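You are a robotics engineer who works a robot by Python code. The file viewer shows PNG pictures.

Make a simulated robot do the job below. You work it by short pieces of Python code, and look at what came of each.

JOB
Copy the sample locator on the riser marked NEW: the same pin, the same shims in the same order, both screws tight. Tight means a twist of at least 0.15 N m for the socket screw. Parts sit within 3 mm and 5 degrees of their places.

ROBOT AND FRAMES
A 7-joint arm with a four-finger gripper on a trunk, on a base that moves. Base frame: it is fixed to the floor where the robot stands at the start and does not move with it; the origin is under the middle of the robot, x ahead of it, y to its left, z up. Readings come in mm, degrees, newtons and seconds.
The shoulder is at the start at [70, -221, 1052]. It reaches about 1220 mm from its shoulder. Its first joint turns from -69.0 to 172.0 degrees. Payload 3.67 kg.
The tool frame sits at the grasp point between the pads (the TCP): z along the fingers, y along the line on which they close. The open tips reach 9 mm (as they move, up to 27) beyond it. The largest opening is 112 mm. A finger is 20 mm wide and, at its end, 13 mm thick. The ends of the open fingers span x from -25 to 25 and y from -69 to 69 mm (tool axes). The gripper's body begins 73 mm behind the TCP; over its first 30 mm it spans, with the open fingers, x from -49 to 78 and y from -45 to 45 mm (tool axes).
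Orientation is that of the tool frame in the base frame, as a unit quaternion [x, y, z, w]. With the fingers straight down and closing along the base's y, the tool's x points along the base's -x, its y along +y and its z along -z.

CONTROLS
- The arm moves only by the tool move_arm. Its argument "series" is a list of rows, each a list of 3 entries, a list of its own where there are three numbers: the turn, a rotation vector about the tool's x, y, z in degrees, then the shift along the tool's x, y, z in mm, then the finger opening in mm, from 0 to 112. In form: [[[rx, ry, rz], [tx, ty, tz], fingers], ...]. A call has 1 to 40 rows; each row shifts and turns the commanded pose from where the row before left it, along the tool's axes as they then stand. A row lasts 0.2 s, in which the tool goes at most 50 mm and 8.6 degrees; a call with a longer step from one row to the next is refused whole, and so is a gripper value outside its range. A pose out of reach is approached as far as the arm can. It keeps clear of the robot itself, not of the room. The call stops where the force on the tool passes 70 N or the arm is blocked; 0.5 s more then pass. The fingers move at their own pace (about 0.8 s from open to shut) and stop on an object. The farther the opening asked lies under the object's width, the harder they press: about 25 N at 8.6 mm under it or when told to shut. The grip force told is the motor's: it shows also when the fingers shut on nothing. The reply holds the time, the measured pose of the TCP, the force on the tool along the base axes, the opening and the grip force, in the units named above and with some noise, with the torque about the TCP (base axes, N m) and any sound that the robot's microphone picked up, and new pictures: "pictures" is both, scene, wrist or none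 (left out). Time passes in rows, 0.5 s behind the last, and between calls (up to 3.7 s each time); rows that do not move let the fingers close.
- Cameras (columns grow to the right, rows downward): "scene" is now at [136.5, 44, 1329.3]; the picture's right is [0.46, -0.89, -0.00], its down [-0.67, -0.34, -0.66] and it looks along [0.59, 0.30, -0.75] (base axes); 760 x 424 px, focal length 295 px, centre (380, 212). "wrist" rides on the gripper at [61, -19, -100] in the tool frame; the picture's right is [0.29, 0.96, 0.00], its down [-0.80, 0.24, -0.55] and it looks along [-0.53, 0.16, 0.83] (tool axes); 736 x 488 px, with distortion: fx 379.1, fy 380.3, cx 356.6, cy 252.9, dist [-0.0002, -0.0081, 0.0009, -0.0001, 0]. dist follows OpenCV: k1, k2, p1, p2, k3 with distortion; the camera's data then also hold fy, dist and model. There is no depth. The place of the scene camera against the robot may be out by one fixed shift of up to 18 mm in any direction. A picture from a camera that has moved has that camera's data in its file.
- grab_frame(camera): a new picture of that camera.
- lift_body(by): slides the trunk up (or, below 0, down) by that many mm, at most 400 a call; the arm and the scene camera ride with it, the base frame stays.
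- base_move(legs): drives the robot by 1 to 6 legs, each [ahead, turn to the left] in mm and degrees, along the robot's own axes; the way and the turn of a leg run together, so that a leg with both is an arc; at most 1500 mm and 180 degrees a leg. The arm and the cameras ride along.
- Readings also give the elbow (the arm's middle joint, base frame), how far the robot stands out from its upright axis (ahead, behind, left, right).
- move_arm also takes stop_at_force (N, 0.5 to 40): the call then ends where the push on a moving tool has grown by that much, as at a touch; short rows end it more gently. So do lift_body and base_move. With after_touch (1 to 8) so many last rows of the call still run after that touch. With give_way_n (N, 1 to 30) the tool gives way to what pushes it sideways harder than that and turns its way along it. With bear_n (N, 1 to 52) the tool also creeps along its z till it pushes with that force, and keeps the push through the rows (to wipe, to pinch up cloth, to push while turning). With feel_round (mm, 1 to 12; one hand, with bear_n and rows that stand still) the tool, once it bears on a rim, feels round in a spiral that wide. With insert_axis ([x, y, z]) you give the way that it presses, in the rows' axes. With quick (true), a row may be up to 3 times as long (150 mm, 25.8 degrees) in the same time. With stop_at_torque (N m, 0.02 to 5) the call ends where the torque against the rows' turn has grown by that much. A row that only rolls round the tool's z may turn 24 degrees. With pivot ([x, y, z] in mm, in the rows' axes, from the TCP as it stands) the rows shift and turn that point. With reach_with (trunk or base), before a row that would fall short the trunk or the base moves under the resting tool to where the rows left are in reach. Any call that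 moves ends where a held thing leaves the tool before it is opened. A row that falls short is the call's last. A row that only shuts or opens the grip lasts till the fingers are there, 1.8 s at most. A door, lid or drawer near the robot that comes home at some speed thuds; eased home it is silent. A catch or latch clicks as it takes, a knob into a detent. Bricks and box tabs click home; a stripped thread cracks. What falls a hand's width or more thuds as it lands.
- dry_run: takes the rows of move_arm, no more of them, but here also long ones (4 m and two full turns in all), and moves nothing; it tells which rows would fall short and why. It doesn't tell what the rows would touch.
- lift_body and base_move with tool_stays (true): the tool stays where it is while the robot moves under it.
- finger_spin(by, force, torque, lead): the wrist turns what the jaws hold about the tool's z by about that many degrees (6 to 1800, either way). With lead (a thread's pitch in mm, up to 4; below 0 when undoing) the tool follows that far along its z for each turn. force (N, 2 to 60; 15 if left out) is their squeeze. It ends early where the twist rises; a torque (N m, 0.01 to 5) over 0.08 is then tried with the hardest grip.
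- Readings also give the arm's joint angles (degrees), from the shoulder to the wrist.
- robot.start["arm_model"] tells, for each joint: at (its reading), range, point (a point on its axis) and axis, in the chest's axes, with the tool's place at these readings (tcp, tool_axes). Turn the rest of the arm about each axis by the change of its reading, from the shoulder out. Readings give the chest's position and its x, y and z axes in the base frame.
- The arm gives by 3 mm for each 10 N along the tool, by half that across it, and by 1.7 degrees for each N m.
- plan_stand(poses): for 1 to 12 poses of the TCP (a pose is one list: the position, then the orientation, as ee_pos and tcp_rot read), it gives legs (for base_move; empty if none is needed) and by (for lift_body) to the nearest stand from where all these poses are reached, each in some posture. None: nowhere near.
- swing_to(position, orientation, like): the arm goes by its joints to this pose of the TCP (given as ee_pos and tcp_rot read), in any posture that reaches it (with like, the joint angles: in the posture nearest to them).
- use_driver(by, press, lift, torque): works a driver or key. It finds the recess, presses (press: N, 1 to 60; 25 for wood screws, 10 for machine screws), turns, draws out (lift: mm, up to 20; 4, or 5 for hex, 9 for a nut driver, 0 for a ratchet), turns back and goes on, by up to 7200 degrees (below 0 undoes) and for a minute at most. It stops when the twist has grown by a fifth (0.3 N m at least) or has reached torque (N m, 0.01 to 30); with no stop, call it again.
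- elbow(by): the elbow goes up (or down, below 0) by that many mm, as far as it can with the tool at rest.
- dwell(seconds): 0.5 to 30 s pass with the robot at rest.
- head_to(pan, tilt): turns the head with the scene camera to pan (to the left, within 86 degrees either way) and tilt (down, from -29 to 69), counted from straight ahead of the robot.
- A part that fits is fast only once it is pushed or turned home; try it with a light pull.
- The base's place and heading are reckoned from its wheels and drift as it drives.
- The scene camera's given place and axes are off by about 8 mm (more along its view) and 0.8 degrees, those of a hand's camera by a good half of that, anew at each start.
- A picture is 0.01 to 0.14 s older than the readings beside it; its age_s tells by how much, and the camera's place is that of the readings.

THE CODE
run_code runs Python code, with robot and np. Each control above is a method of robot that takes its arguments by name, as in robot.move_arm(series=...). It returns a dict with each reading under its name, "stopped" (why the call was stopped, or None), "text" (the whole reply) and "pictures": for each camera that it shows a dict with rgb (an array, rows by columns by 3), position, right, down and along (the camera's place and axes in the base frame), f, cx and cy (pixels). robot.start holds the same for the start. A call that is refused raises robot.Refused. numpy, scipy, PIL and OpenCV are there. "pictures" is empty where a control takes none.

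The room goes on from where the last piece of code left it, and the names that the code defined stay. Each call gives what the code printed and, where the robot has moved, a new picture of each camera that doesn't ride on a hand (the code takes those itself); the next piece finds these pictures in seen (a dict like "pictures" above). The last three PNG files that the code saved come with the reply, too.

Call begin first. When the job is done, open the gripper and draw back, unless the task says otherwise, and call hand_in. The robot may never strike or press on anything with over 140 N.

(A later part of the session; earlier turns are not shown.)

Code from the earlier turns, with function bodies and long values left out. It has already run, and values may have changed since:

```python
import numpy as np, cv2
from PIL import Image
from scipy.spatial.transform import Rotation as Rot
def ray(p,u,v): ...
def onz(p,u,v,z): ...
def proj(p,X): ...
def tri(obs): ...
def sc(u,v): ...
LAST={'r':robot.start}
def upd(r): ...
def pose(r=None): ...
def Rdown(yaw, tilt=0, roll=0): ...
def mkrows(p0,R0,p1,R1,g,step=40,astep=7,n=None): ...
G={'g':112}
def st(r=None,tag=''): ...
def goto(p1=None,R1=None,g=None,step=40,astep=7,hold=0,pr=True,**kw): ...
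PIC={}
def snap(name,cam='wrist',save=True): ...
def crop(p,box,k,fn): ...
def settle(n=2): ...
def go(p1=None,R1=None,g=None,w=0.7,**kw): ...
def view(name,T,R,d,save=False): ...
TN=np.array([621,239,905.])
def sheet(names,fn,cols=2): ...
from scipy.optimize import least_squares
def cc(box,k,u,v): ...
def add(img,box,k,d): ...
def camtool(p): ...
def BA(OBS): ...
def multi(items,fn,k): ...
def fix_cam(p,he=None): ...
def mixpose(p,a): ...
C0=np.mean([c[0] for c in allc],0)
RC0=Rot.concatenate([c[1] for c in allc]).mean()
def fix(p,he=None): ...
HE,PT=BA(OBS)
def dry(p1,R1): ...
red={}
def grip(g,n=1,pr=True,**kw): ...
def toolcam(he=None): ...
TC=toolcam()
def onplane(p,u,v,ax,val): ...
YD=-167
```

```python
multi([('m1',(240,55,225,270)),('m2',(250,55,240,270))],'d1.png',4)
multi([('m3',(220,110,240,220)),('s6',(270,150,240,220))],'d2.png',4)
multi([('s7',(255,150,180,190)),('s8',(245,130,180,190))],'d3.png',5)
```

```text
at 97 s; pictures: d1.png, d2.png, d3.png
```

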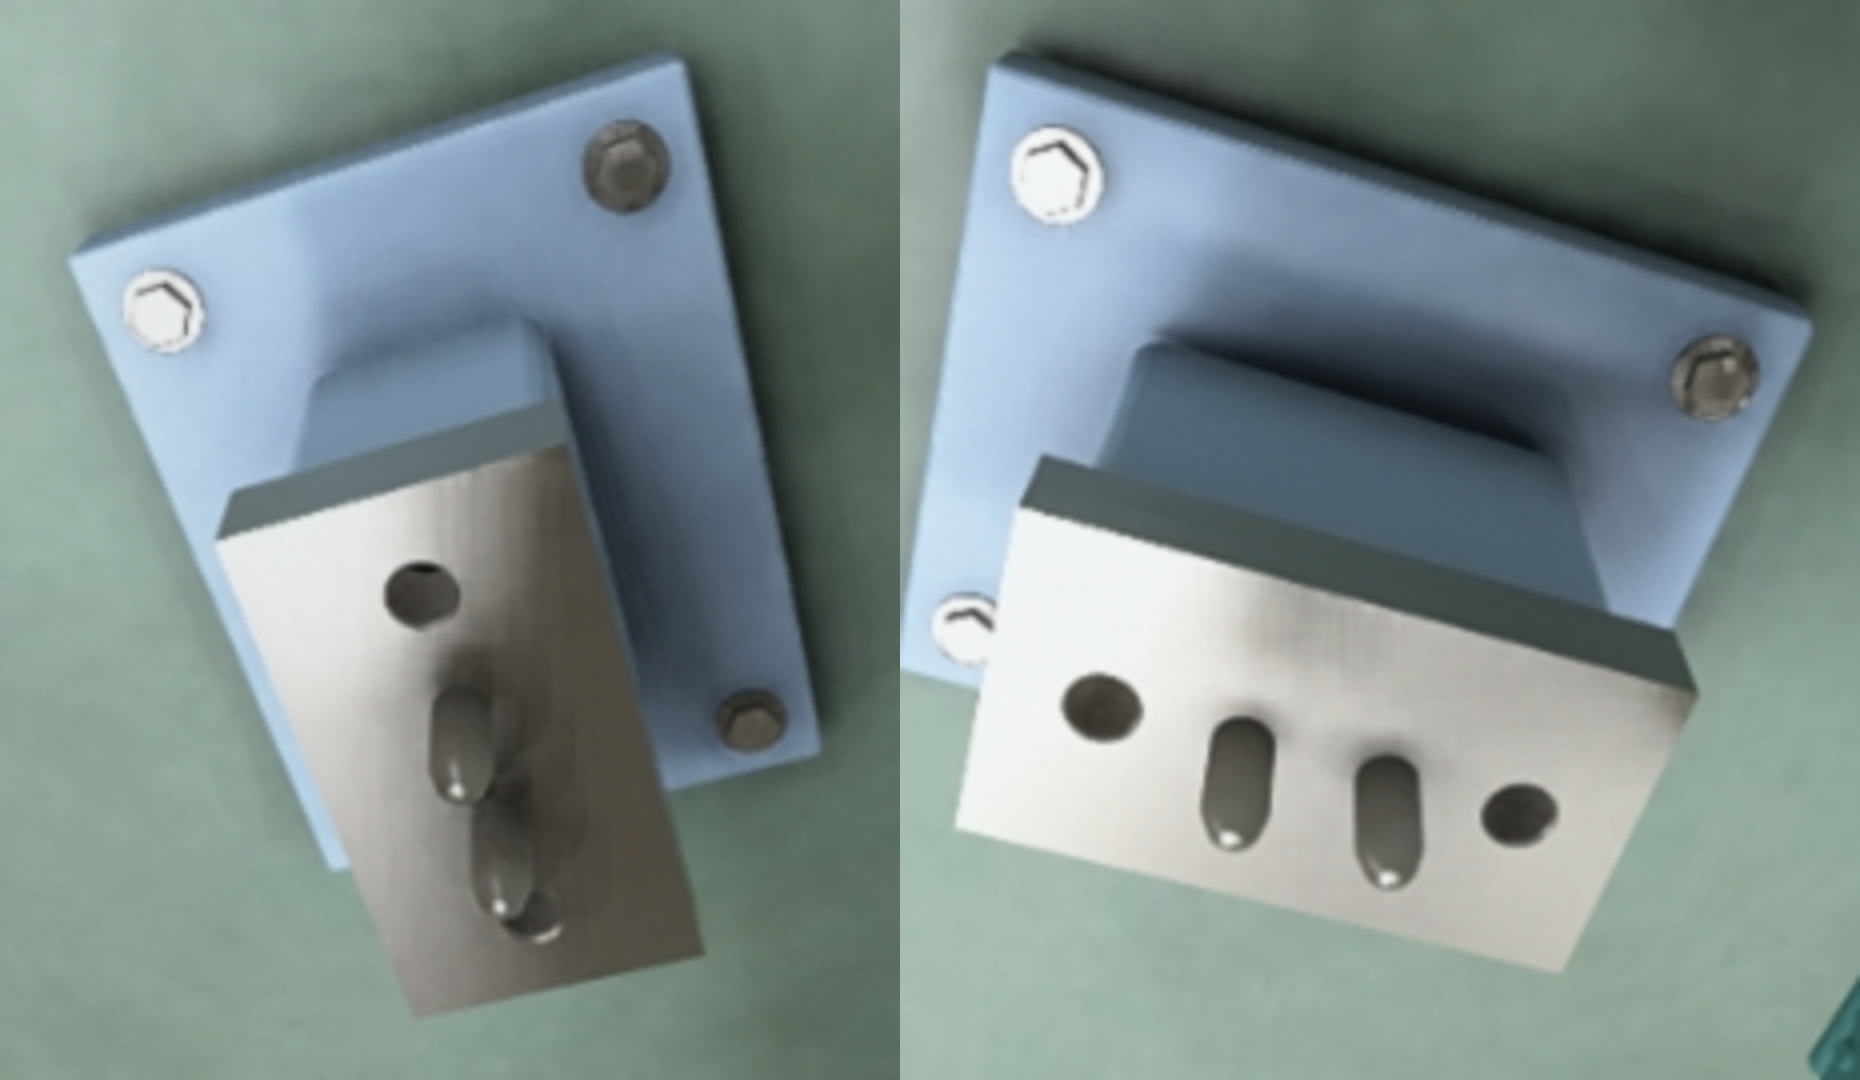

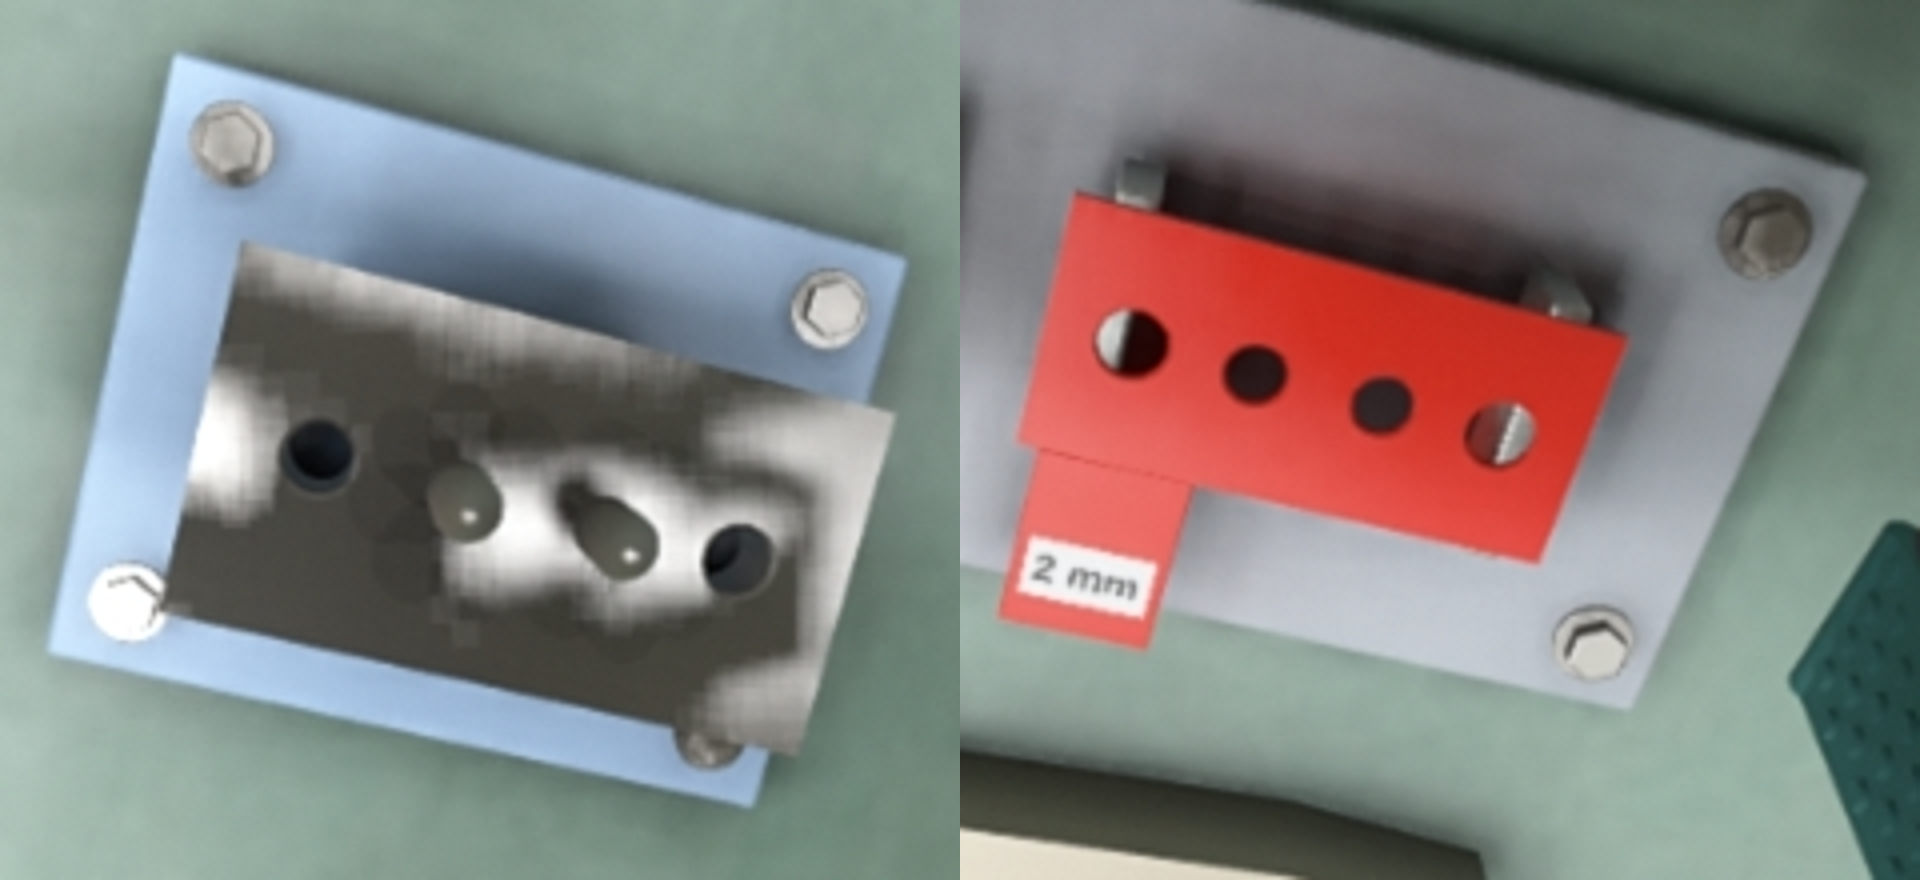

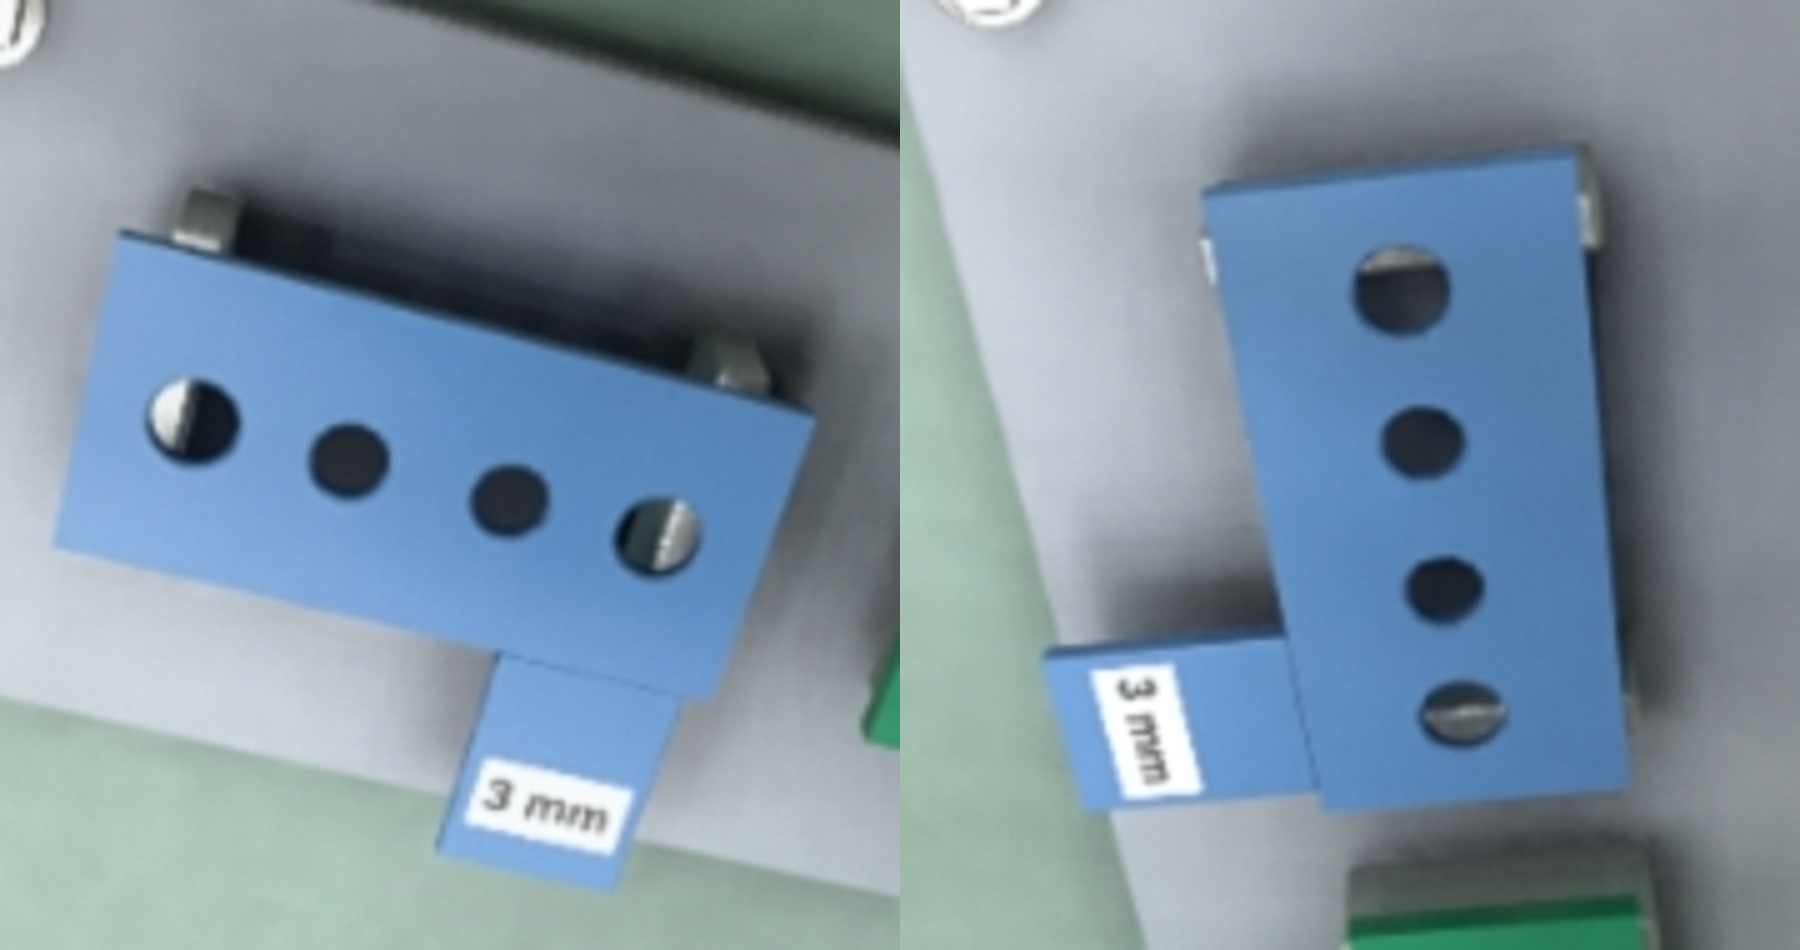

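```python
OB2=[]
def add2(L,img,box,k,d):
    for n,(u,v) in d.items(): L.append((img,n,*cc(box,k,u,v)))
add2(OB2,'m1',(240,55),4,dict(bFL=(163,310),bBL=(626,166),bBR=(751,719),cFL=(69,260),cBL=(684,60),cBR=(821,751),tFL=(216,541),tBL=(569,443),tBR=(705,954),tFR=(416,1019),hL=(422,595)))
add2(OB2,'m2',(250-225,55),4,dict(bBL=(1057,174),bBR=(1715,377),cBL=(991,66),cBR=(1812,322),tBL=(1021,506),tBR=(1698,695),tFR=(1561,973),tFL=(956,827),hL=(1102,707),hR=(1519,815)))
add2(OB2,'m3',(220,110),4,dict(bBL=(232,143),bBR=(829,308),bFL=(128,601),cBL=(175,53),cBR=(908,260),cFL=(47,652),cFR=(755,808),tBL=(243,241),tBR=(895,413),tFR=(797,757),tFL=(162,611),hL=(318,456),hR=(738,560)))
P2={}
for m in sorted({o[1] for o in OB2}):
    ob=[(fix(i),u,v) for i,n,u,v in OB2 if n==m]
    if len(ob)>1:
        X,e=tri(ob);P2[m]=X;print(m,X,X-PT[m],e)
for im in ['m1','m2','m3']:
    t={n:onz(fix(im),u,v,910) for i,n,u,v in OB2 if i==im and n[0] in 'th'}
    c=np.mean([t[k] for k in ['tFL','tFR','tBL','tBR']],0); d=t['tFL']+t['tBL']-t['tFR']-t['tBR']
    print(im,c,np.degrees(np.arctan2(-d[0],d[1])),np.linalg.norm(d)/2)
# red from s6
R6={n:onz(fix('s6'),*cc((30,150),4,*uv),845.5) for n,uv in dict(BL=(1076,195),BR=(1627,339),FR=(1537,564),FL=(1019,441),tabL=(998,617),tabR=(1147,650),rootL=(1039,448),rootR=(1193,485),hL=(1131,343),dL=(1255,374),dR=(1382,405),hR=(1500,433)).items()}
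for k,v in R6.items(): print('red',k,v,(v-red[k]) if k in red else '')
BL={}
for n,a,b in [('BL',(120,236),(1576,156)),('BR',(815,420),(1630,789)),('FR',(712,702),(1321,811)),('FL',(54,545),(1203,198)),('tabL',(437,852),(1044,659)),('tabR',(614,892),(1086,810)),('dL',(349,460),(1423,442)),('dR',(509,500),(1444,590)),('hL',(193,421),(1401,290)),('hR',(657,537),(1462,713))]:
    X,e=tri([(fix('s7'),*cc((255,150),5,*a)),(fix('s8'),*cc((65,130),5,*b))]);BL[n]=X;print('blue',n,X,e)
go([520,500,960],Rdown(YD),g=22)
go([650,450,880],Rdown(YD))
r=goto([650,450,838],None,step=2,stop_at_force=3); print(r['text'])
r=upd(robot.dwell(seconds=1)); print(r['text'])
go([650,450,900],Rdown(YD))
```

```text
bBL [648.85 299.88 834.61] [-0.28  1.85 -0.84] [array([ 1.1, -0.5]), array([-0.9,  0.1]), array([0.7, 1.1])]
bBR [672.04 200.75 834.04] [ 0.04  1.96 -0.98] [array([ 0.9, -0.3]), array([-0.8,  0. ]), array([0.5, 1. ])]
bFL [575.71 283.36 838.18] [0.28 2.46 3.29] [array([ 0.8, -0.1]), array([-0.3,  0.7])]
cBL [657.14 313.71 833.83] [-0.54  1.76 -0.03] [array([ 0.7, -0.2]), array([-1. , -0.3]), array([0.7, 0.9])]
cBR [685.76 192.44 832.96] [ 0.17  1.91 -1.22] [array([ 0.8, -0.5]), array([-0.2,  0.5]), array([0.2, 0.6])]
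cFL [562.   291.42 836.61] [0.36 1.81 3.23] [array([ 0.7, -0.1]), array([-0.3,  0.6])]
hL [617.73 267.17 909.76] [-0.24  2.04 -0.22] [array([ 1.5, -0.7]), array([-1.1,  0.2]), array([0.8, 1.6])]
hR [630.08 217.1  910.44] [0.44 2.44 0.7 ] [array([-0.9, -0.3]), array([0.9, 0.2])]
tBL [635.91 285.36 909.41] [-0.32  1.74 -0.45] [array([ 1. , -0.6]), array([-1.2,  0.2]), array([1.2, 1.1])]
tBR [653.89 208.12 909.73] [-0.09  2.09 -0.03] [array([ 1.3, -0.4]), array([-0.9,  0.1]), array([0.5, 1.4])]
tFL [593.32 275.44 909.61] [-0.35  1.67 -0.15] [array([ 1.2, -0.2]), array([-0.8, -0.2]), array([0.3, 1.4])]
tFR [611.24 197.79 909.38] [-0.24  1.52 -0.5 ] [array([ 0.8, -0.5]), array([-0.9, -0. ]), array([0.8, 1. ])]
m1 [623.02 241.73 910.  ] 12.979628098343875 79.4127492719422
m2 [624.09 241.43 910.  ] 13.075431181001735 79.21865476767896
m3 [623.99 242.32 910.  ] 13.092128729088287 79.24850556477134
red BL [558.49 462.99 845.5 ] [-1.31  0.38 -1.08]
red BR [575.64 389.27 845.5 ] [-2.35  0.33  0.11]
red FR [540.56 381.17 845.5 ] [-2.6   0.48 -0.09]
red FL [523.76 454.82 845.5 ] [-2.02  0.32  0.56]
red tabL [497.02 445.73 845.5 ] [-2.05  0.71  0.08]
red tabR [501.82 424.31 845.5 ] [-2.71  0.11  0.41]
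red rootL [524.06 451.98 845.5 ] 
red rootR [528.81 430.82 845.5 ] 
red hL [543.7  447.83 845.5 ] [-2.31  0.95  0.1 ]
red dL [547.52 431.17 845.5 ] [-1.93  1.03 -0.05]
red dR [551.64 413.69 845.5 ] [-1.82  1.13 -0.02]
red hR [555.68 397.07 845.5 ] [-1.98  1.07 -0.01]
blue BL [515.66 648.44 845.94] [array([0.1, 0.3]), array([ 0.2, -0.2])]
blue BR [532.87 575.7  848.47] [array([0.3, 0.8]), array([ 0.5, -0.6])]
blue FR [497.66 566.45 846.27] [array([0.3, 0.9]), array([ 0.6, -0.7])]
blue FL [480.71 640.27 845.79] [array([0.2, 0.6]), array([ 0.5, -0.5])]
blue tabL [465.36 584.78 846.53] [array([0.2, 0.9]), array([ 0.7, -0.7])]
blue tabR [470.04 563.26 846.25] [array([0.2, 0.8]), array([ 0.6, -0.6])]
blue dL [504.59 616.61 846.05] [array([0.3, 0.9]), array([ 0.7, -0.7])]
blue dR [508.76 599.29 846.75] [array([0.3, 1.1]), array([ 0.8, -0.8])]
blue hL [500.69 633.12 845.8 ] [array([0.3, 0.9]), array([ 0.7, -0.7])]
blue hR [512.55 582.82 846.5 ] [array([0.3, 0.9]), array([ 0.6, -0.7])]
 pos [519.6 499.7 959.6] ypr [-166.91    0.01   -0.11] F [0.2, 0.3, 0.4] T [0.02, 0.0, 0.0] w 21.9 gf 0.0 stop None t 100.0
 pos [651.7 449.4 881.4] ypr [-166.91    0.      0.  ] F [-0.1, -0.6, -0.4] T [0.02, 0.02, -0.01] w 21.9 gf 0.0 stop None t 102.1
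 pos [650.7 450.5 847.1] ypr [-166.9    0.     0. ] F [-0.1, -0.1, 1.1] T [0.01, 0.05, 0.03] w 21.9 gf 0.0 stop stopped in row 19: the force on the tool changed by as much as was asked; the commanded pose now lies on the row's line, as far along as the tool got t 106.3
t: 106.3
ee_pos: [650.7, 450.5, 847.1]
tcp_rot: [0.993, 0.114, 0.0, 0.0]
ft_force: [-0.1, -0.1, 1.1]
ft_torque: [0.01, 0.05, 0.03]
width: 21.9
gripper_force: 0.0
joint angles: [110.7, 5.1, 62.6, 81.8, 115.6, 69.6, 76.1]
elbow: [612.2, -6.4, 1218.7]
joints allow a turn about the tool's z of: [120.0, -250.0]
trunk travel left (down, up): [-501.0, 339.0]
robot x, y, heading: [-1.5, 1.7, 22.1]
stands out: [861.0, 280.0, 300.0, 324.0]
chest position: [0.0, 0.1, 1052.2]
chest axes: [[0.9259, 0.3778, -0.0001], [-0.3778, 0.9259, 0.0002], [0.0002, -0.0001, 1.0]]
head pan, tilt: [0.0, 48.0]
stopped in row 19: the force on the tool changed by as much as was asked; the commanded pose now lies on the row's line, as far along as the tool got
t: 107.3
ee_pos: [650.7, 450.5, 847.1]
tcp_rot: [0.993, 0.114, 0.0, 0.0]
ft_force: [0.0, -1.0, -0.1]
mean force: [0.18, 0.22, 0.78]
ft_torque: [-0.03, 0.04, 0.02]
width: 21.9
gripper_force: 0.0
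joint angles: [110.8, 5.1, 62.6, 81.8, 115.6, 69.6, 76.1]
elbow: [612.2, -6.4, 1218.7]
trunk travel left (down, up): [-501.0, 339.0]
robot x, y, heading: [-1.5, 1.7, 22.1]
stands out: [861.0, 280.0, 300.0, 324.0]
chest position: [0.1, 0.1, 1052.2]
chest axes: [[0.9259, 0.3778, -0.0002], [-0.3778, 0.9259, 0.0002], [0.0002, -0.0001, 1.0]]
head pan, tilt: [0.0, 48.0]
 pos [648.8 448.4 899.4] ypr [-166.9    0.     0. ] F [0.5, -0.2, -0.2] T [-0.04, -0.02, -0.01] w 21.9 gf 0.1 stop None t 108.9
at 109 s; pictures: scene
```

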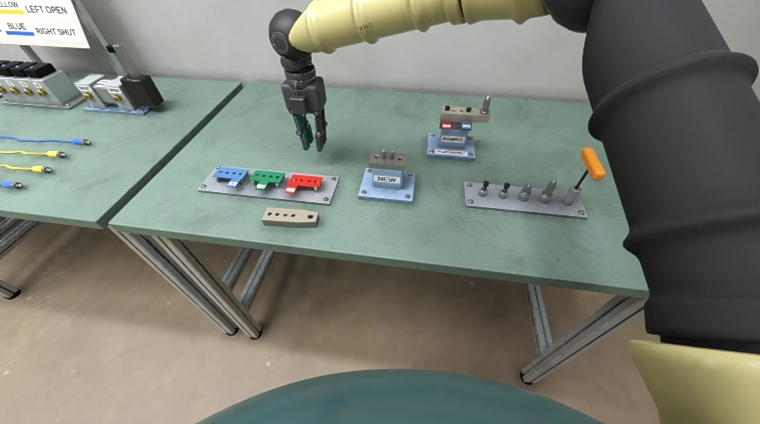

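```python
BK={}
for n,a,b,c in [('h1',(511,85),(397,684-488),(981-736,863-488)),('d1',(479,74),(369,677-488),(1007-736,867-488)),('d2',(443,62),(339,669-488),(1034-736,871-488)),('h2',(408,51),(310,662-488),(1060-736,874-488)),('pin',(328,25),(243,643-488),(1115-736,882-488))]:
    X,e=tri([(fix('s1'),*a),(fix('s3'),*b)]); print(n,X,e, onz(fix('s6'),*c,X[2])); BK[n]=X
def frame(c,yaw):
    c=np.array(c,float);Rz=Rot.from_euler('z',yaw,degrees=True)
    return (lambda v: c+Rz.apply(v)),(lambda X: Rz.inv().apply(np.array(X)-c))
rc=np.mean([R6[k] for k in ['BL','BR','FR','FL']],0); d=R6['BL']+R6['FL']-R6['BR']-R6['FR']; ry=np.degrees(np.arctan2(-d[0],d[1])); print(rc,ry)
rF,rFi=frame(rc,ry)
for k,v in R6.items(): print(k,rFi(v))
for uv in [(964-736,838-488),(1087-736,856-488),(1140-736,871-488)]: print('blk back edge',rFi(onz(fix('s6'),*uv,BK['h1'][2])))
p=rF([-50.5,25,0]); 
go([p[0],p[1],900],Rdown(ry-180),g=38)
snap('r1')
```

```text
h1 [436.41 442.14 838.47] [array([0.1, 0. ]), array([-0.1, -0. ])] [433.38 441.86 838.47]
d1 [440.89 425.56 839.1 ] [array([0., 0.]), array([-0., -0.])] [438.36 425.71 839.1 ]
d2 [445.84 408.1  839.03] [array([0.4, 0.2]), array([-0.3, -0.2])] [443.07 408.53 839.03]
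h2 [450.72 391.74 839.3 ] [array([0.8, 0.5]), array([-0.7, -0.4])] [448.65 392.12 839.3 ]
pin [461.19 355.29 838.36] [array([0.5, 0.3]), array([-0.5, -0.2])] [458.23 354.91 838.36]
[549.61 422.06 845.5 ] 12.978791508449827
BL [17.84 37.89  0.  ]
BR [ 18.  -37.8   0. ]
FR [-18.   -37.81   0.  ]
FL [-17.84  37.73   0.  ]
tabL [-45.93  34.88   0.  ]
tabR [-46.07  12.93   0.  ]
rootL [-18.18  34.89   0.  ]
rootR [-18.3   13.21   0.  ]
hL [ 0.03 26.44  0.  ]
dL [0.01 9.35 0.  ]
dR [ 0.1  -8.61  0.  ]
hR [  0.3  -25.71   0.  ]
blk back edge [-91.44  58.89  -7.03]
blk back edge [-86.9  -20.05  -7.03]
blk back edge [-90.76 -58.44  -7.03]
 pos [495.2 437.8 898.8] ypr [-166.9    -0.1    -0.13] F [-0.1, -0.2, -0.4] T [0.0, -0.02, 0.04] w 37.9 gf 0.1 stop None t 110.8
at 111 s; pictures: scene, r1.png
```

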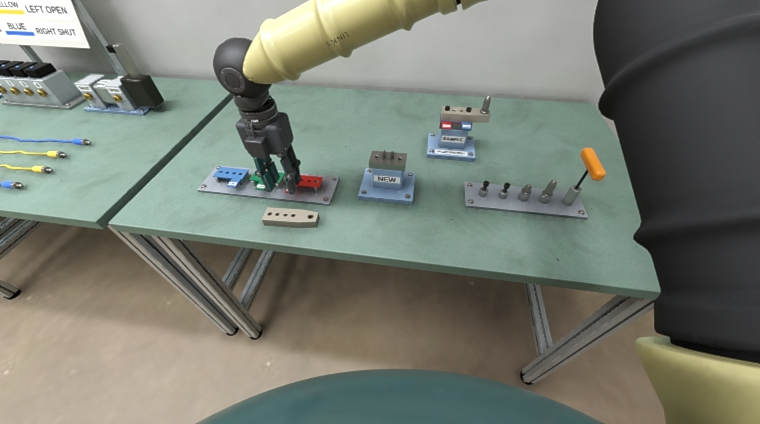

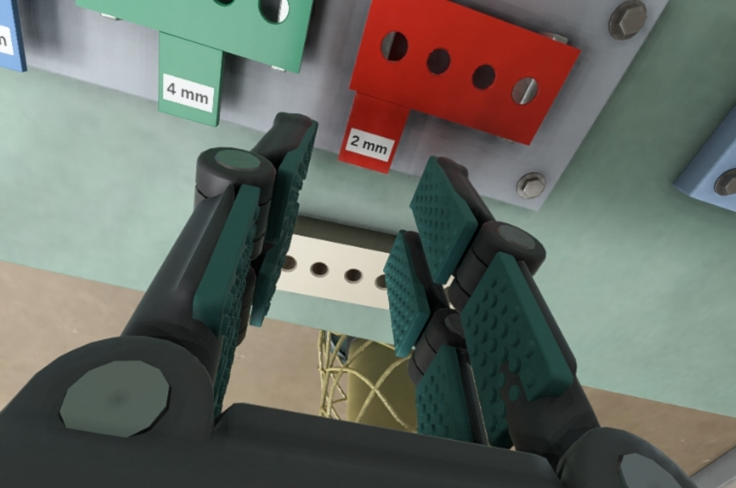

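```python
for uv in [(338,160),(387,173),(394,46),(525,90),(439,61),(484,76)]: print(onplane(TC,*uv,2,52.8))
def rel(d,rot=(0,0,0),g=None,step=10,w=0.5,pr=True,**kw):
    # relative move given in base axes
    p0,R0=pose()
    if g is not None: G['g']=g
    rows=mkrows(p0,R0,p0+np.array(d,float),Rot.from_rotvec(rot,degrees=True)*R0,G['g'],step,5)
    r=upd(robot.move_arm(series=rows,**kw))
    if r['stopped']: st(r,'STOP')
    for l in r['text'].split('\n'):
        if any(k in l for k in ('sound','heard','short','click','thud')): print('!!',l)
    if w:
        r2=upd(robot.dwell(seconds=w))
        if pr: st(r2); print('   meanF',r2.get('mean force'))
    return r
def relt(d,rot=(0,0,0),**kw):
    p0,R0=pose(); return rel(R0.apply(d),R0.apply(rot),**kw)
```

```text
[ 4.34 -9.03 52.8 ]
[ 4.76 12.15 52.8 ]
[49.93 -0.85 52.8 ]
[50.25 50.73 52.8 ]
[50.06 16.19 52.8 ]
[50.2 33.9 52.8]
at 111 s; pictures: none, as the robot has not moved
```

```python
relt([-0.4,1.5,0])
r=rel([0,0,-33],step=5,stop_at_force=4)
snap('r2')
if not r['stopped']:
    grip(27,1); grip(12,3)
    upd(robot.dwell(seconds=0.5)); print(LAST['r']['text'])
    snap('r3')
```

```text
pos [494.9 434.3 900.6] ypr [-166.9    -0.1    -0.13] F [1.2, 0.7, 0.4] T [0.02, 0.01, 0.0] w 37.9 gf 0.0 stop None t 111.8
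   meanF [-0.28, -0.22, -0.16]
 pos [494.7 435.4 867.5] ypr [-166.9    -0.1    -0.13] F [0.2, 0.4, -0.7] T [0.0, -0.01, 0.0] w 37.9 gf 0.0 stop None t 114.1
   meanF [-0.05, -0.04, -0.06]
 pos [494.9 435.3 867.4] ypr [-167.48    0.13   -0.1 ] F [-0.4, -0.7, -0.1] T [0.01, -0.01, -0.03] w 27.3 gf 0.1 stop None t 114.7
 pos [495.1 435.3 867.2] ypr [-166.9     0.11    0.01] F [0.1, 0.4, -0.8] T [-0.02, -0.01, -0.03] w 22.1 gf 21.8 stop None t 115.9
t: 116.4
ee_pos: [495.1, 435.3, 867.2]
tcp_rot: [0.993, 0.114, 0.001, 0.0]
ft_force: [-1.2, -0.6, 0.4]
mean force: [-0.08, 0.05, 0.29]
ft_torque: [0.05, 0.0, 0.01]
width: 22.1
gripper_force: 21.3
joint angles: [117.5, 3.3, 64.5, 99.1, 116.0, 64.7, 92.7]
elbow: [581.3, -1.7, 1278.5]
trunk travel left (down, up): [-501.0, 339.0]
robot x, y, heading: [-1.5, 1.7, 22.1]
stands out: [712.0, 280.0, 300.0, 306.0]
chest position: [0.1, 0.1, 1052.2]
chest axes: [[0.9259, 0.3778, -0.0002], [-0.3778, 0.9259, 0.0001], [0.0002, 0.0, 1.0]]
head pan, tilt: [0.0, 48.0]
at 116 s; pictures: scene, r2.png, r3.png
```

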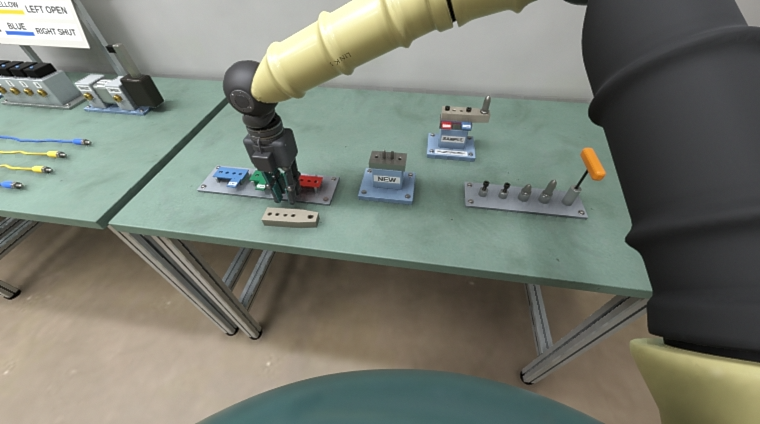

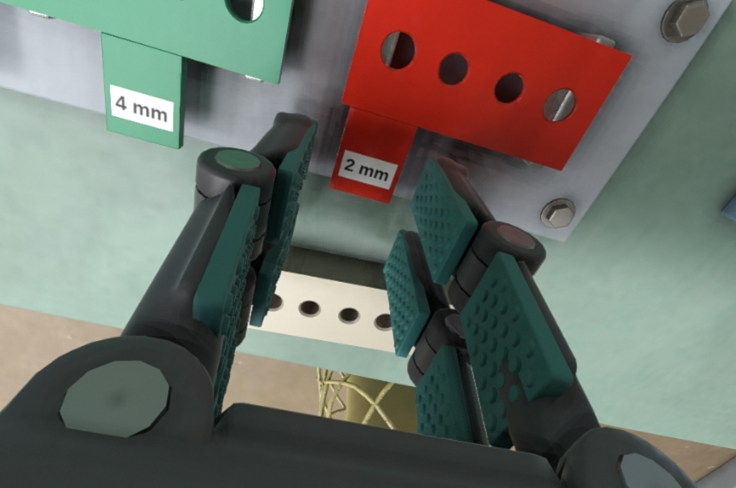

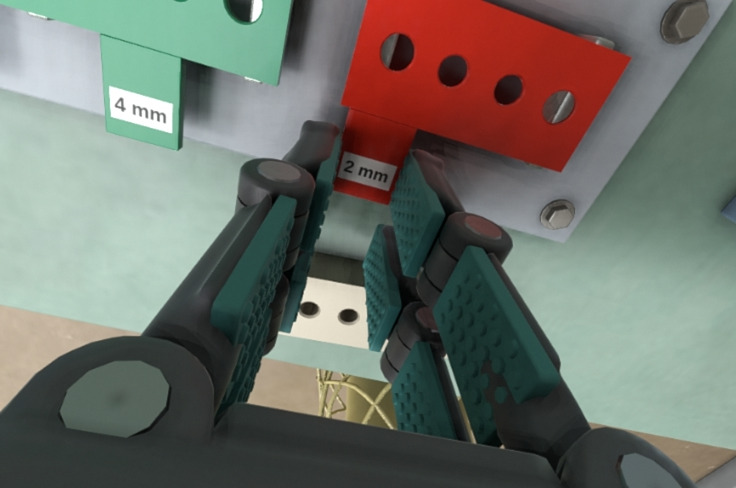

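```python
rel([0,0,20],step=4)
snap('r4')
crop('r4',(300,0,660,220),4,'d1.png')
```

```text
pos [495.6 435.  888. ] ypr [-167.03    0.11    0.01] F [-0.1, -0.7, -0.7] T [0.01, -0.02, -0.02] w 22.1 gf 21.9 stop None t 118.3
   meanF [0.06, 0.2, -0.24]
at 118 s; pictures: scene, r4.png, d1.png
```

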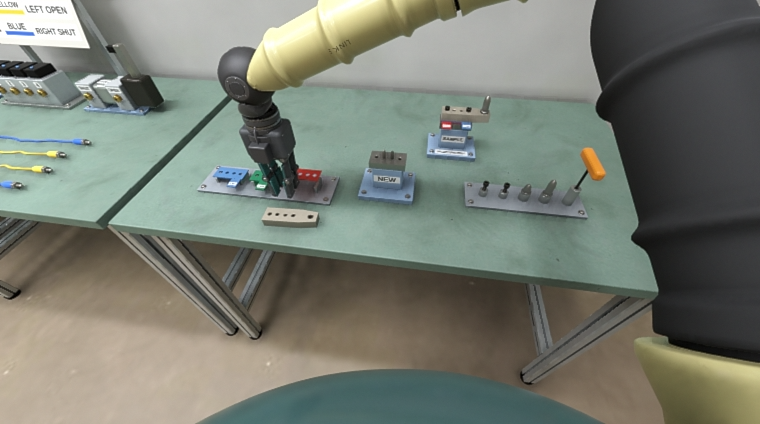

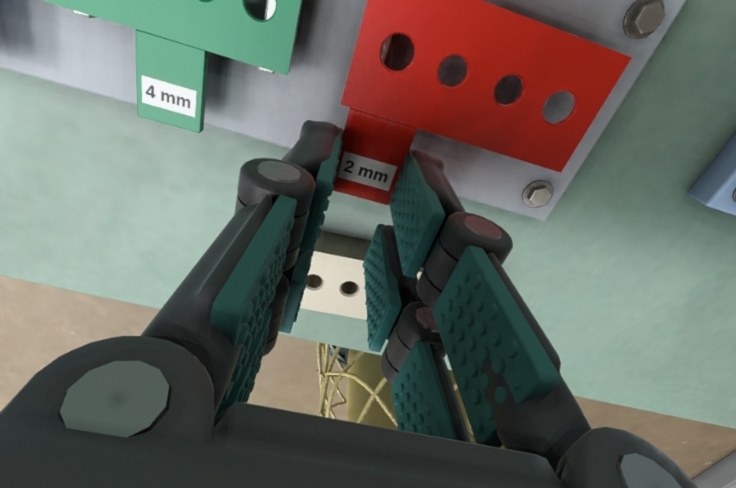

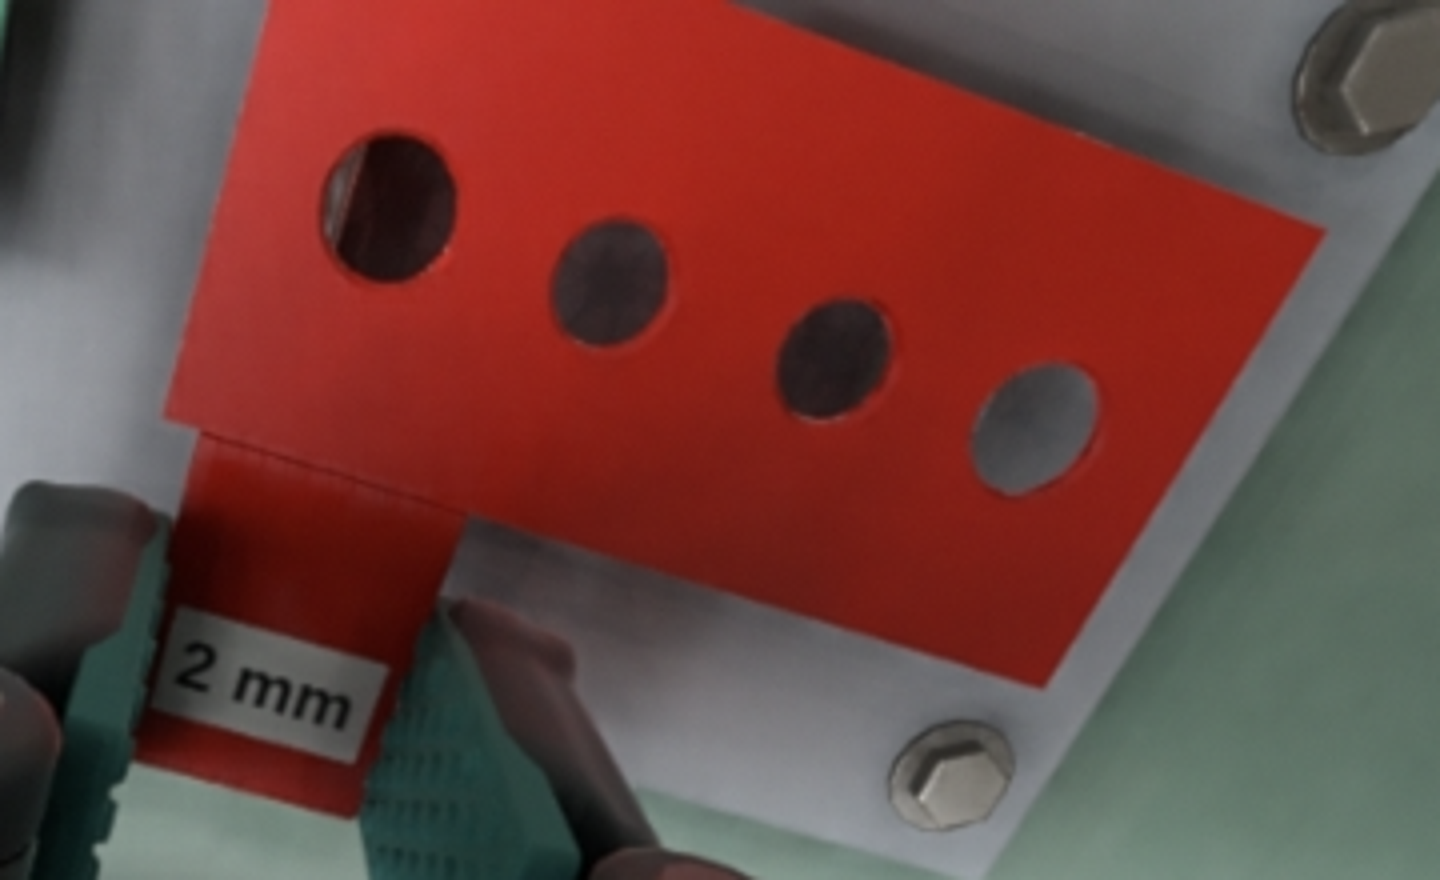

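```python
def pnp(cam,pts,uvs,c0,R0,level=None):
    pts=np.array(pts,float);uvs=np.array(uvs,float)
    def f(x):
        R=Rot.from_rotvec(x[3:],degrees=True)*R0
        e=(proj(cam,x[:3]+R.apply(pts))-uvs).ravel()
        if level: e=np.r_[e,x[3:5]*level]
        return e
    s=least_squares(f,np.r_[c0,0,0,0]); 
    print('pnp',s.x,'rms',np.sqrt(np.mean(s.fun**2)).round(2))
    return s.x[:3],Rot.from_rotvec(s.x[3:],degrees=True)*R0
RFT=Rdown(-180).inv()   # fixture axes in the tool frame, camera on the far side
uv=[cc((300,0),4,*a) for a in [(163,416),(1044,689),(1328,231),(389,208),(611,283),(836,361),(1036,429)]]
pts=[(-18,38,0),(-18,-38,0),(18,-38,0),(0,26,0),(0,9,0),(0,-9,0),(0,-26,0)]
cs_,Rs_=pnp(TC,pts,uv,[50,24,21],RFT)
cs_,Rs_=pnp(TC,pts,uv,[50,24,21],RFT,level=3)
print('dowel tips',tri([(fix('n11'),*cc((-20,30),3,1061,762)),(fix('n2'),*cc((230,110),5,556,728))]),tri([(fix('n11'),*cc((-20,30),3,1160,784)),(fix('n2'),*cc((230,110),5,738,780))]))
NC=np.array([623.8,241.8,910.]);NY=13.05
nF,nFi=frame(NC,NY)
def place_pose(c,R,h):
    Rt=Rot.from_euler('z',NY,degrees=True)*R.inv()
    return nF([0,0,h])-Rt.apply(c),Rt
p,R=place_pose(cs_,Rs_,45)
go([495,435,985],None,step=20)
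go([p[0],p[1],985],R,step=20)
go(p,R,step=10)
snap('r5')
```

```text
pnp [50.72 23.38 22.66 -1.13 -0.03 -0.15] rms 0.33
pnp [50.79 23.28 22.   -0.1   0.   -0.04] rms 0.4
dowel tips (array([624.96, 230.82, 930.79]), [array([-0.2, -0.1]), array([0.2, 0. ])]) (array([621.1 , 248.06, 930.25]), [array([-0.4, -0.2]), array([0.5, 0.1])])
 pos [494.9 433.7 984.5] ypr [-166.9     0.11    0.01] F [0.4, 0.0, -1.0] T [-0.04, 0.02, -0.01] w 22.1 gf 22.0 stop None t 120.5
 pos [567.2 252.6 984.5] ypr [-167.48    0.1     0.13] F [-1.1, -0.3, 0.5] T [0.02, 0.02, 0.03] w 22.1 gf 22.1 stop None t 123.6
 pos [567.9 254.1 977.8] ypr [-167.03    0.23    0.03] F [-0.3, -0.2, -0.6] T [0.0, -0.01, 0.0] w 22.1 gf 21.7 stop None t 124.9
at 125 s; pictures: scene, r5.png
```

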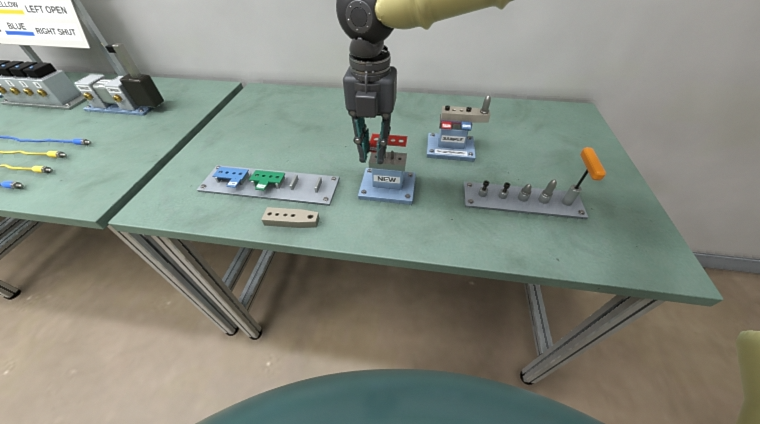

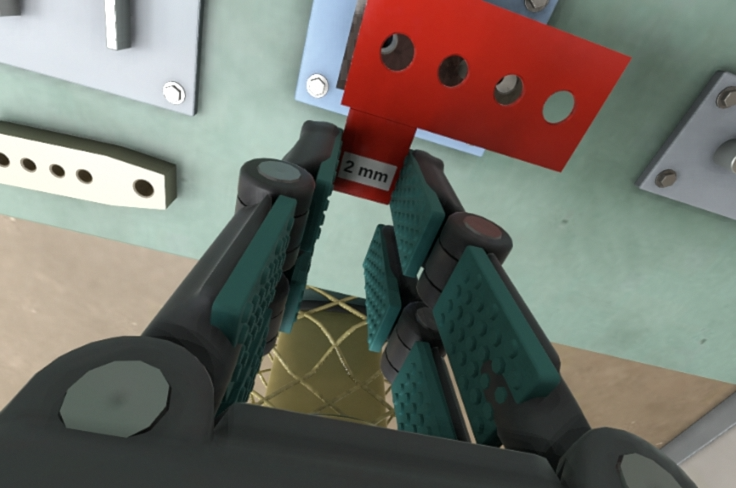

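```python
r=rel([0,0,-21],step=4,stop_at_force=3)
snap('r6')
def overlay(name,box,k,fn,pts=(),cam=None,tpts=()):
    p=PIC[name]; x0,y0,x1,y1=box
    im=np.array(Image.fromarray(p['rgb'][y0:y1,x0:x1]).resize(((x1-x0)*k,(y1-y0)*k),Image.BICUBIC))
    for cm,P,col in ((cam or fix(name),pts,(0,255,255)),(TC,tpts,(255,255,0))):
        if len(P):
            for u,v in proj(cm,P):
                cv2.drawMarker(im,(int(round((u-x0+.5)*k-.5)),int(round((v-y0+.5)*k-.5))),col,cv2.MARKER_CROSS,12,1)
    Image.fromarray(im).save(fn)
overlay('r6',(280,0,660,200),5,'d1.png',[nF(v) for v in [(0,9,20.5),(0,-9,20.5),(-22,40,0),(-22,-40,0),(-38,51,-75)]],tpts=[cs_+Rs_.apply(v) for v in pts])
```

```text
pos [568.7 253.2 956.9] ypr [-167.03    0.23    0.03] F [-0.1, -0.3, 0.0] T [-0.03, -0.04, -0.01] w 22.1 gf 22.1 stop None t 127.0
   meanF [-0.06, 0.26, -0.25]
at 127 s; pictures: scene, r6.png, d1.png
```

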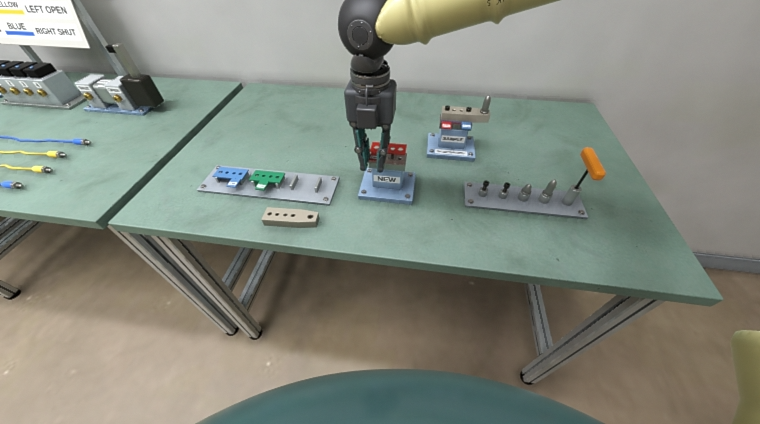

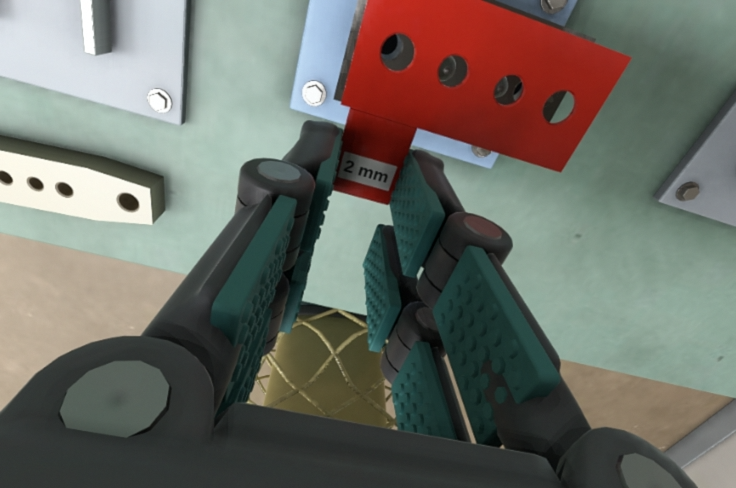

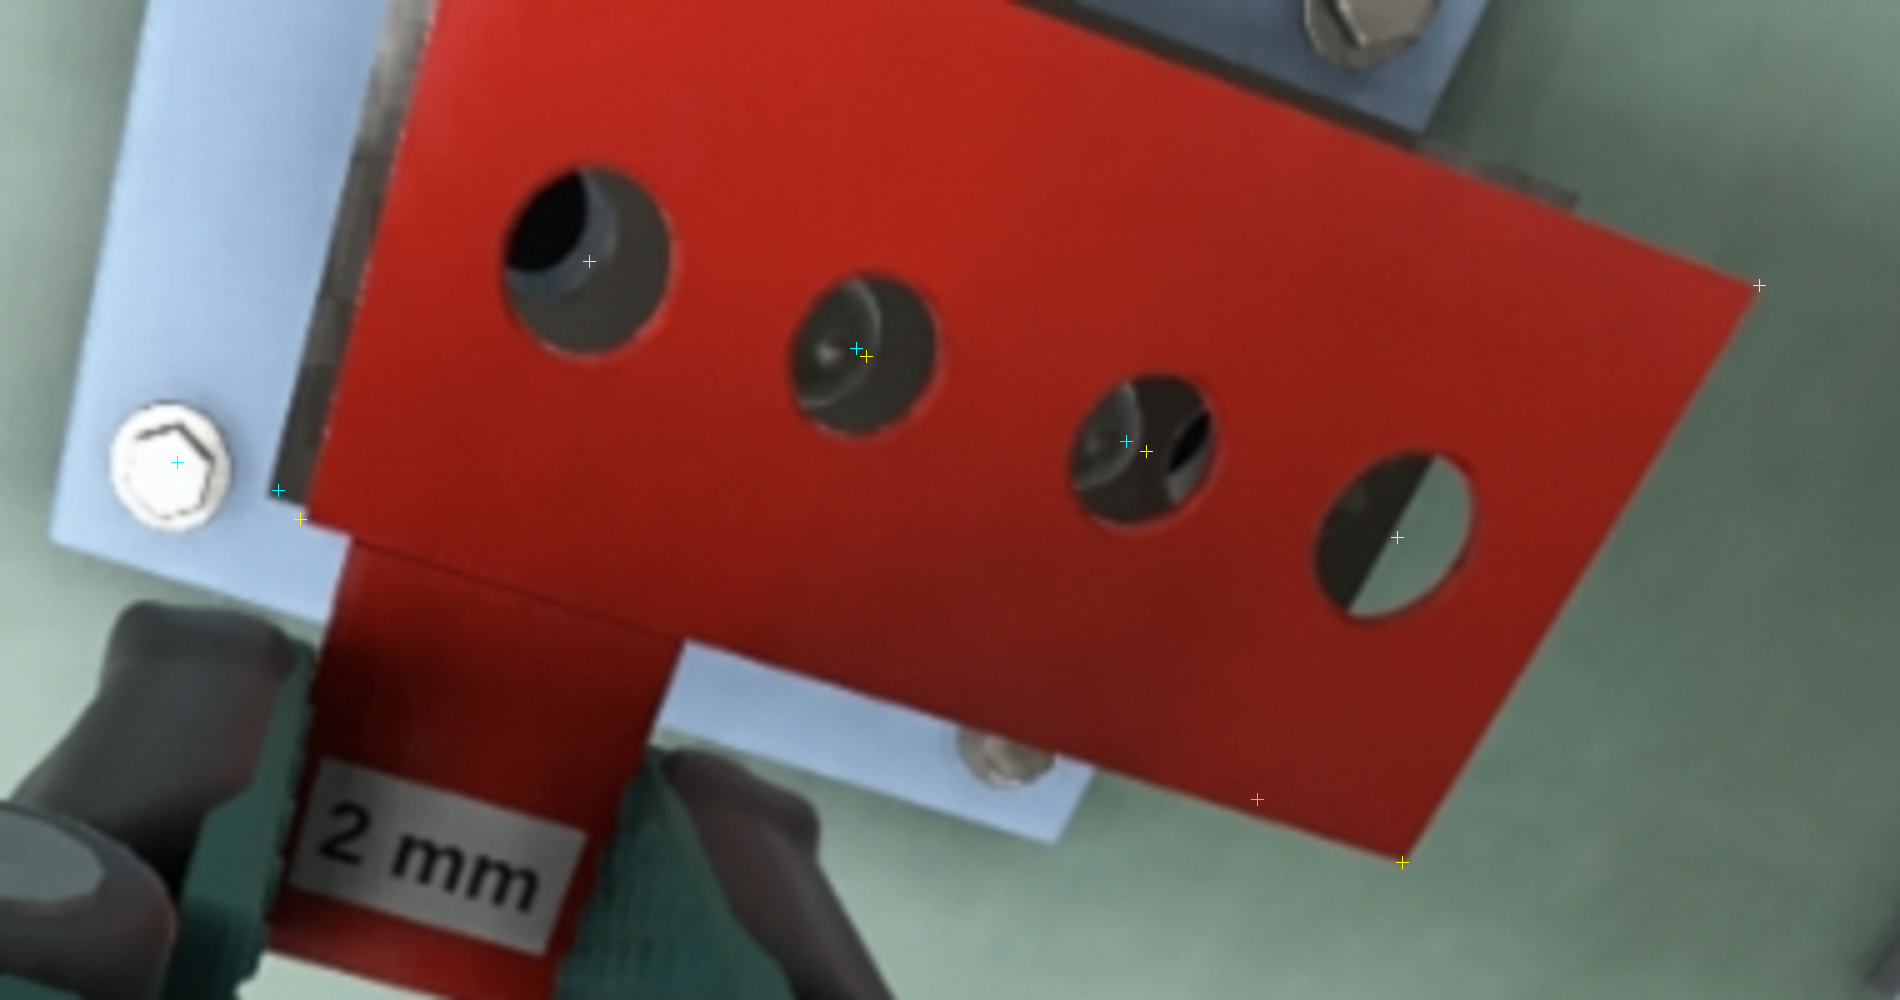

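```python
b=(280,0)
for n,uv,z,nom in [('dL',(828,352),26.4,(0,9,0)),('dR',(1097,445),26.4,(0,-9,0)),('tFL',(267,497),46.9,(-22,40,0)),('tBR',(1581,195),46.9,(22,-40,0))]:
    X=onplane(TC,*cc(b,5,*uv),2,z); print(n,X,X-(cs_+Rs_.apply(nom)))
MODEL=dict(tFL=(-22,40,0),tFR=(-22,-40,0),tBL=(22,40,0),tBR=(22,-40,0),hL=(0,26,0),hR=(0,-26,0))
c0=np.mean([PT[k] for k in ['tFL','tFR','tBL','tBR']],0); f0,f0i=frame(c0,12.93)
for k,v in PT.items(): print(k,f0i(v))
```

```text
dL [50.   13.14 26.4 ] [-0.79 -1.15  4.38]
dR [49.94 31.05 26.4 ] [-0.86 -1.24  4.41]
tFL [ 28.03 -16.96  46.9 ] [-0.74 -0.26 24.83]
tBR [71.84 62.49 46.9 ] [-0.98 -0.78 24.97]
bBL [ 37.65  50.98 -74.36]
bBR [ 37.74 -50.86 -74.8 ]
bFL [-38.01  50.77 -74.93]
bFR [-37.9  -50.86 -75.09]
cBL [ 49.1   62.63 -75.96]
cBR [ 49.14 -61.95 -75.63]
cFL [-49.51  62.35 -76.43]
cFR [-49.48 -62.24 -76.09]
hL [-0.08 25.88  0.17]
hR [ -0.   -25.92  -0.08]
tBL [21.85 39.82  0.05]
tBR [ 21.8  -39.78  -0.06]
tFL [-21.83  39.74  -0.06]
tFR [-21.82 -39.78   0.07]
at 127 s; pictures: none, as the robot has not moved
```

```python
relt([-0.85,-0.8,0])
r=rel([0,0,-12],step=1.5,stop_at_force=2)
snap('r7')
```

```text
pos [567.7 253.5 956.8] ypr [-167.03    0.23    0.03] F [0.2, 0.3, -0.1] T [0.01, 0.05, 0.03] w 22.1 gf 21.7 stop None t 127.9
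   meanF [-0.23, 0.01, -0.43]
STOP pos [567.8 254.3 946.7] ypr [-167.03    0.23    0.03] F [-0.4, -0.7, 0.0] T [-0.01, 0.01, -0.02] w 22.1 gf 21.5 stop stopped in row 8: the force on the tool changed by as much as was asked; the commanded pose now lies on the row's line, as far along as the tool got t 130.1
 pos [567.8 254.3 946.6] ypr [-167.03    0.23    0.03] F [-0.6, 0.2, 0.3] T [-0.02, 0.02, 0.0] w 22.1 gf 22.1 stop None t 130.6
   meanF [0.0, -0.04, -0.47]
at 131 s; pictures: scene, r7.png
```

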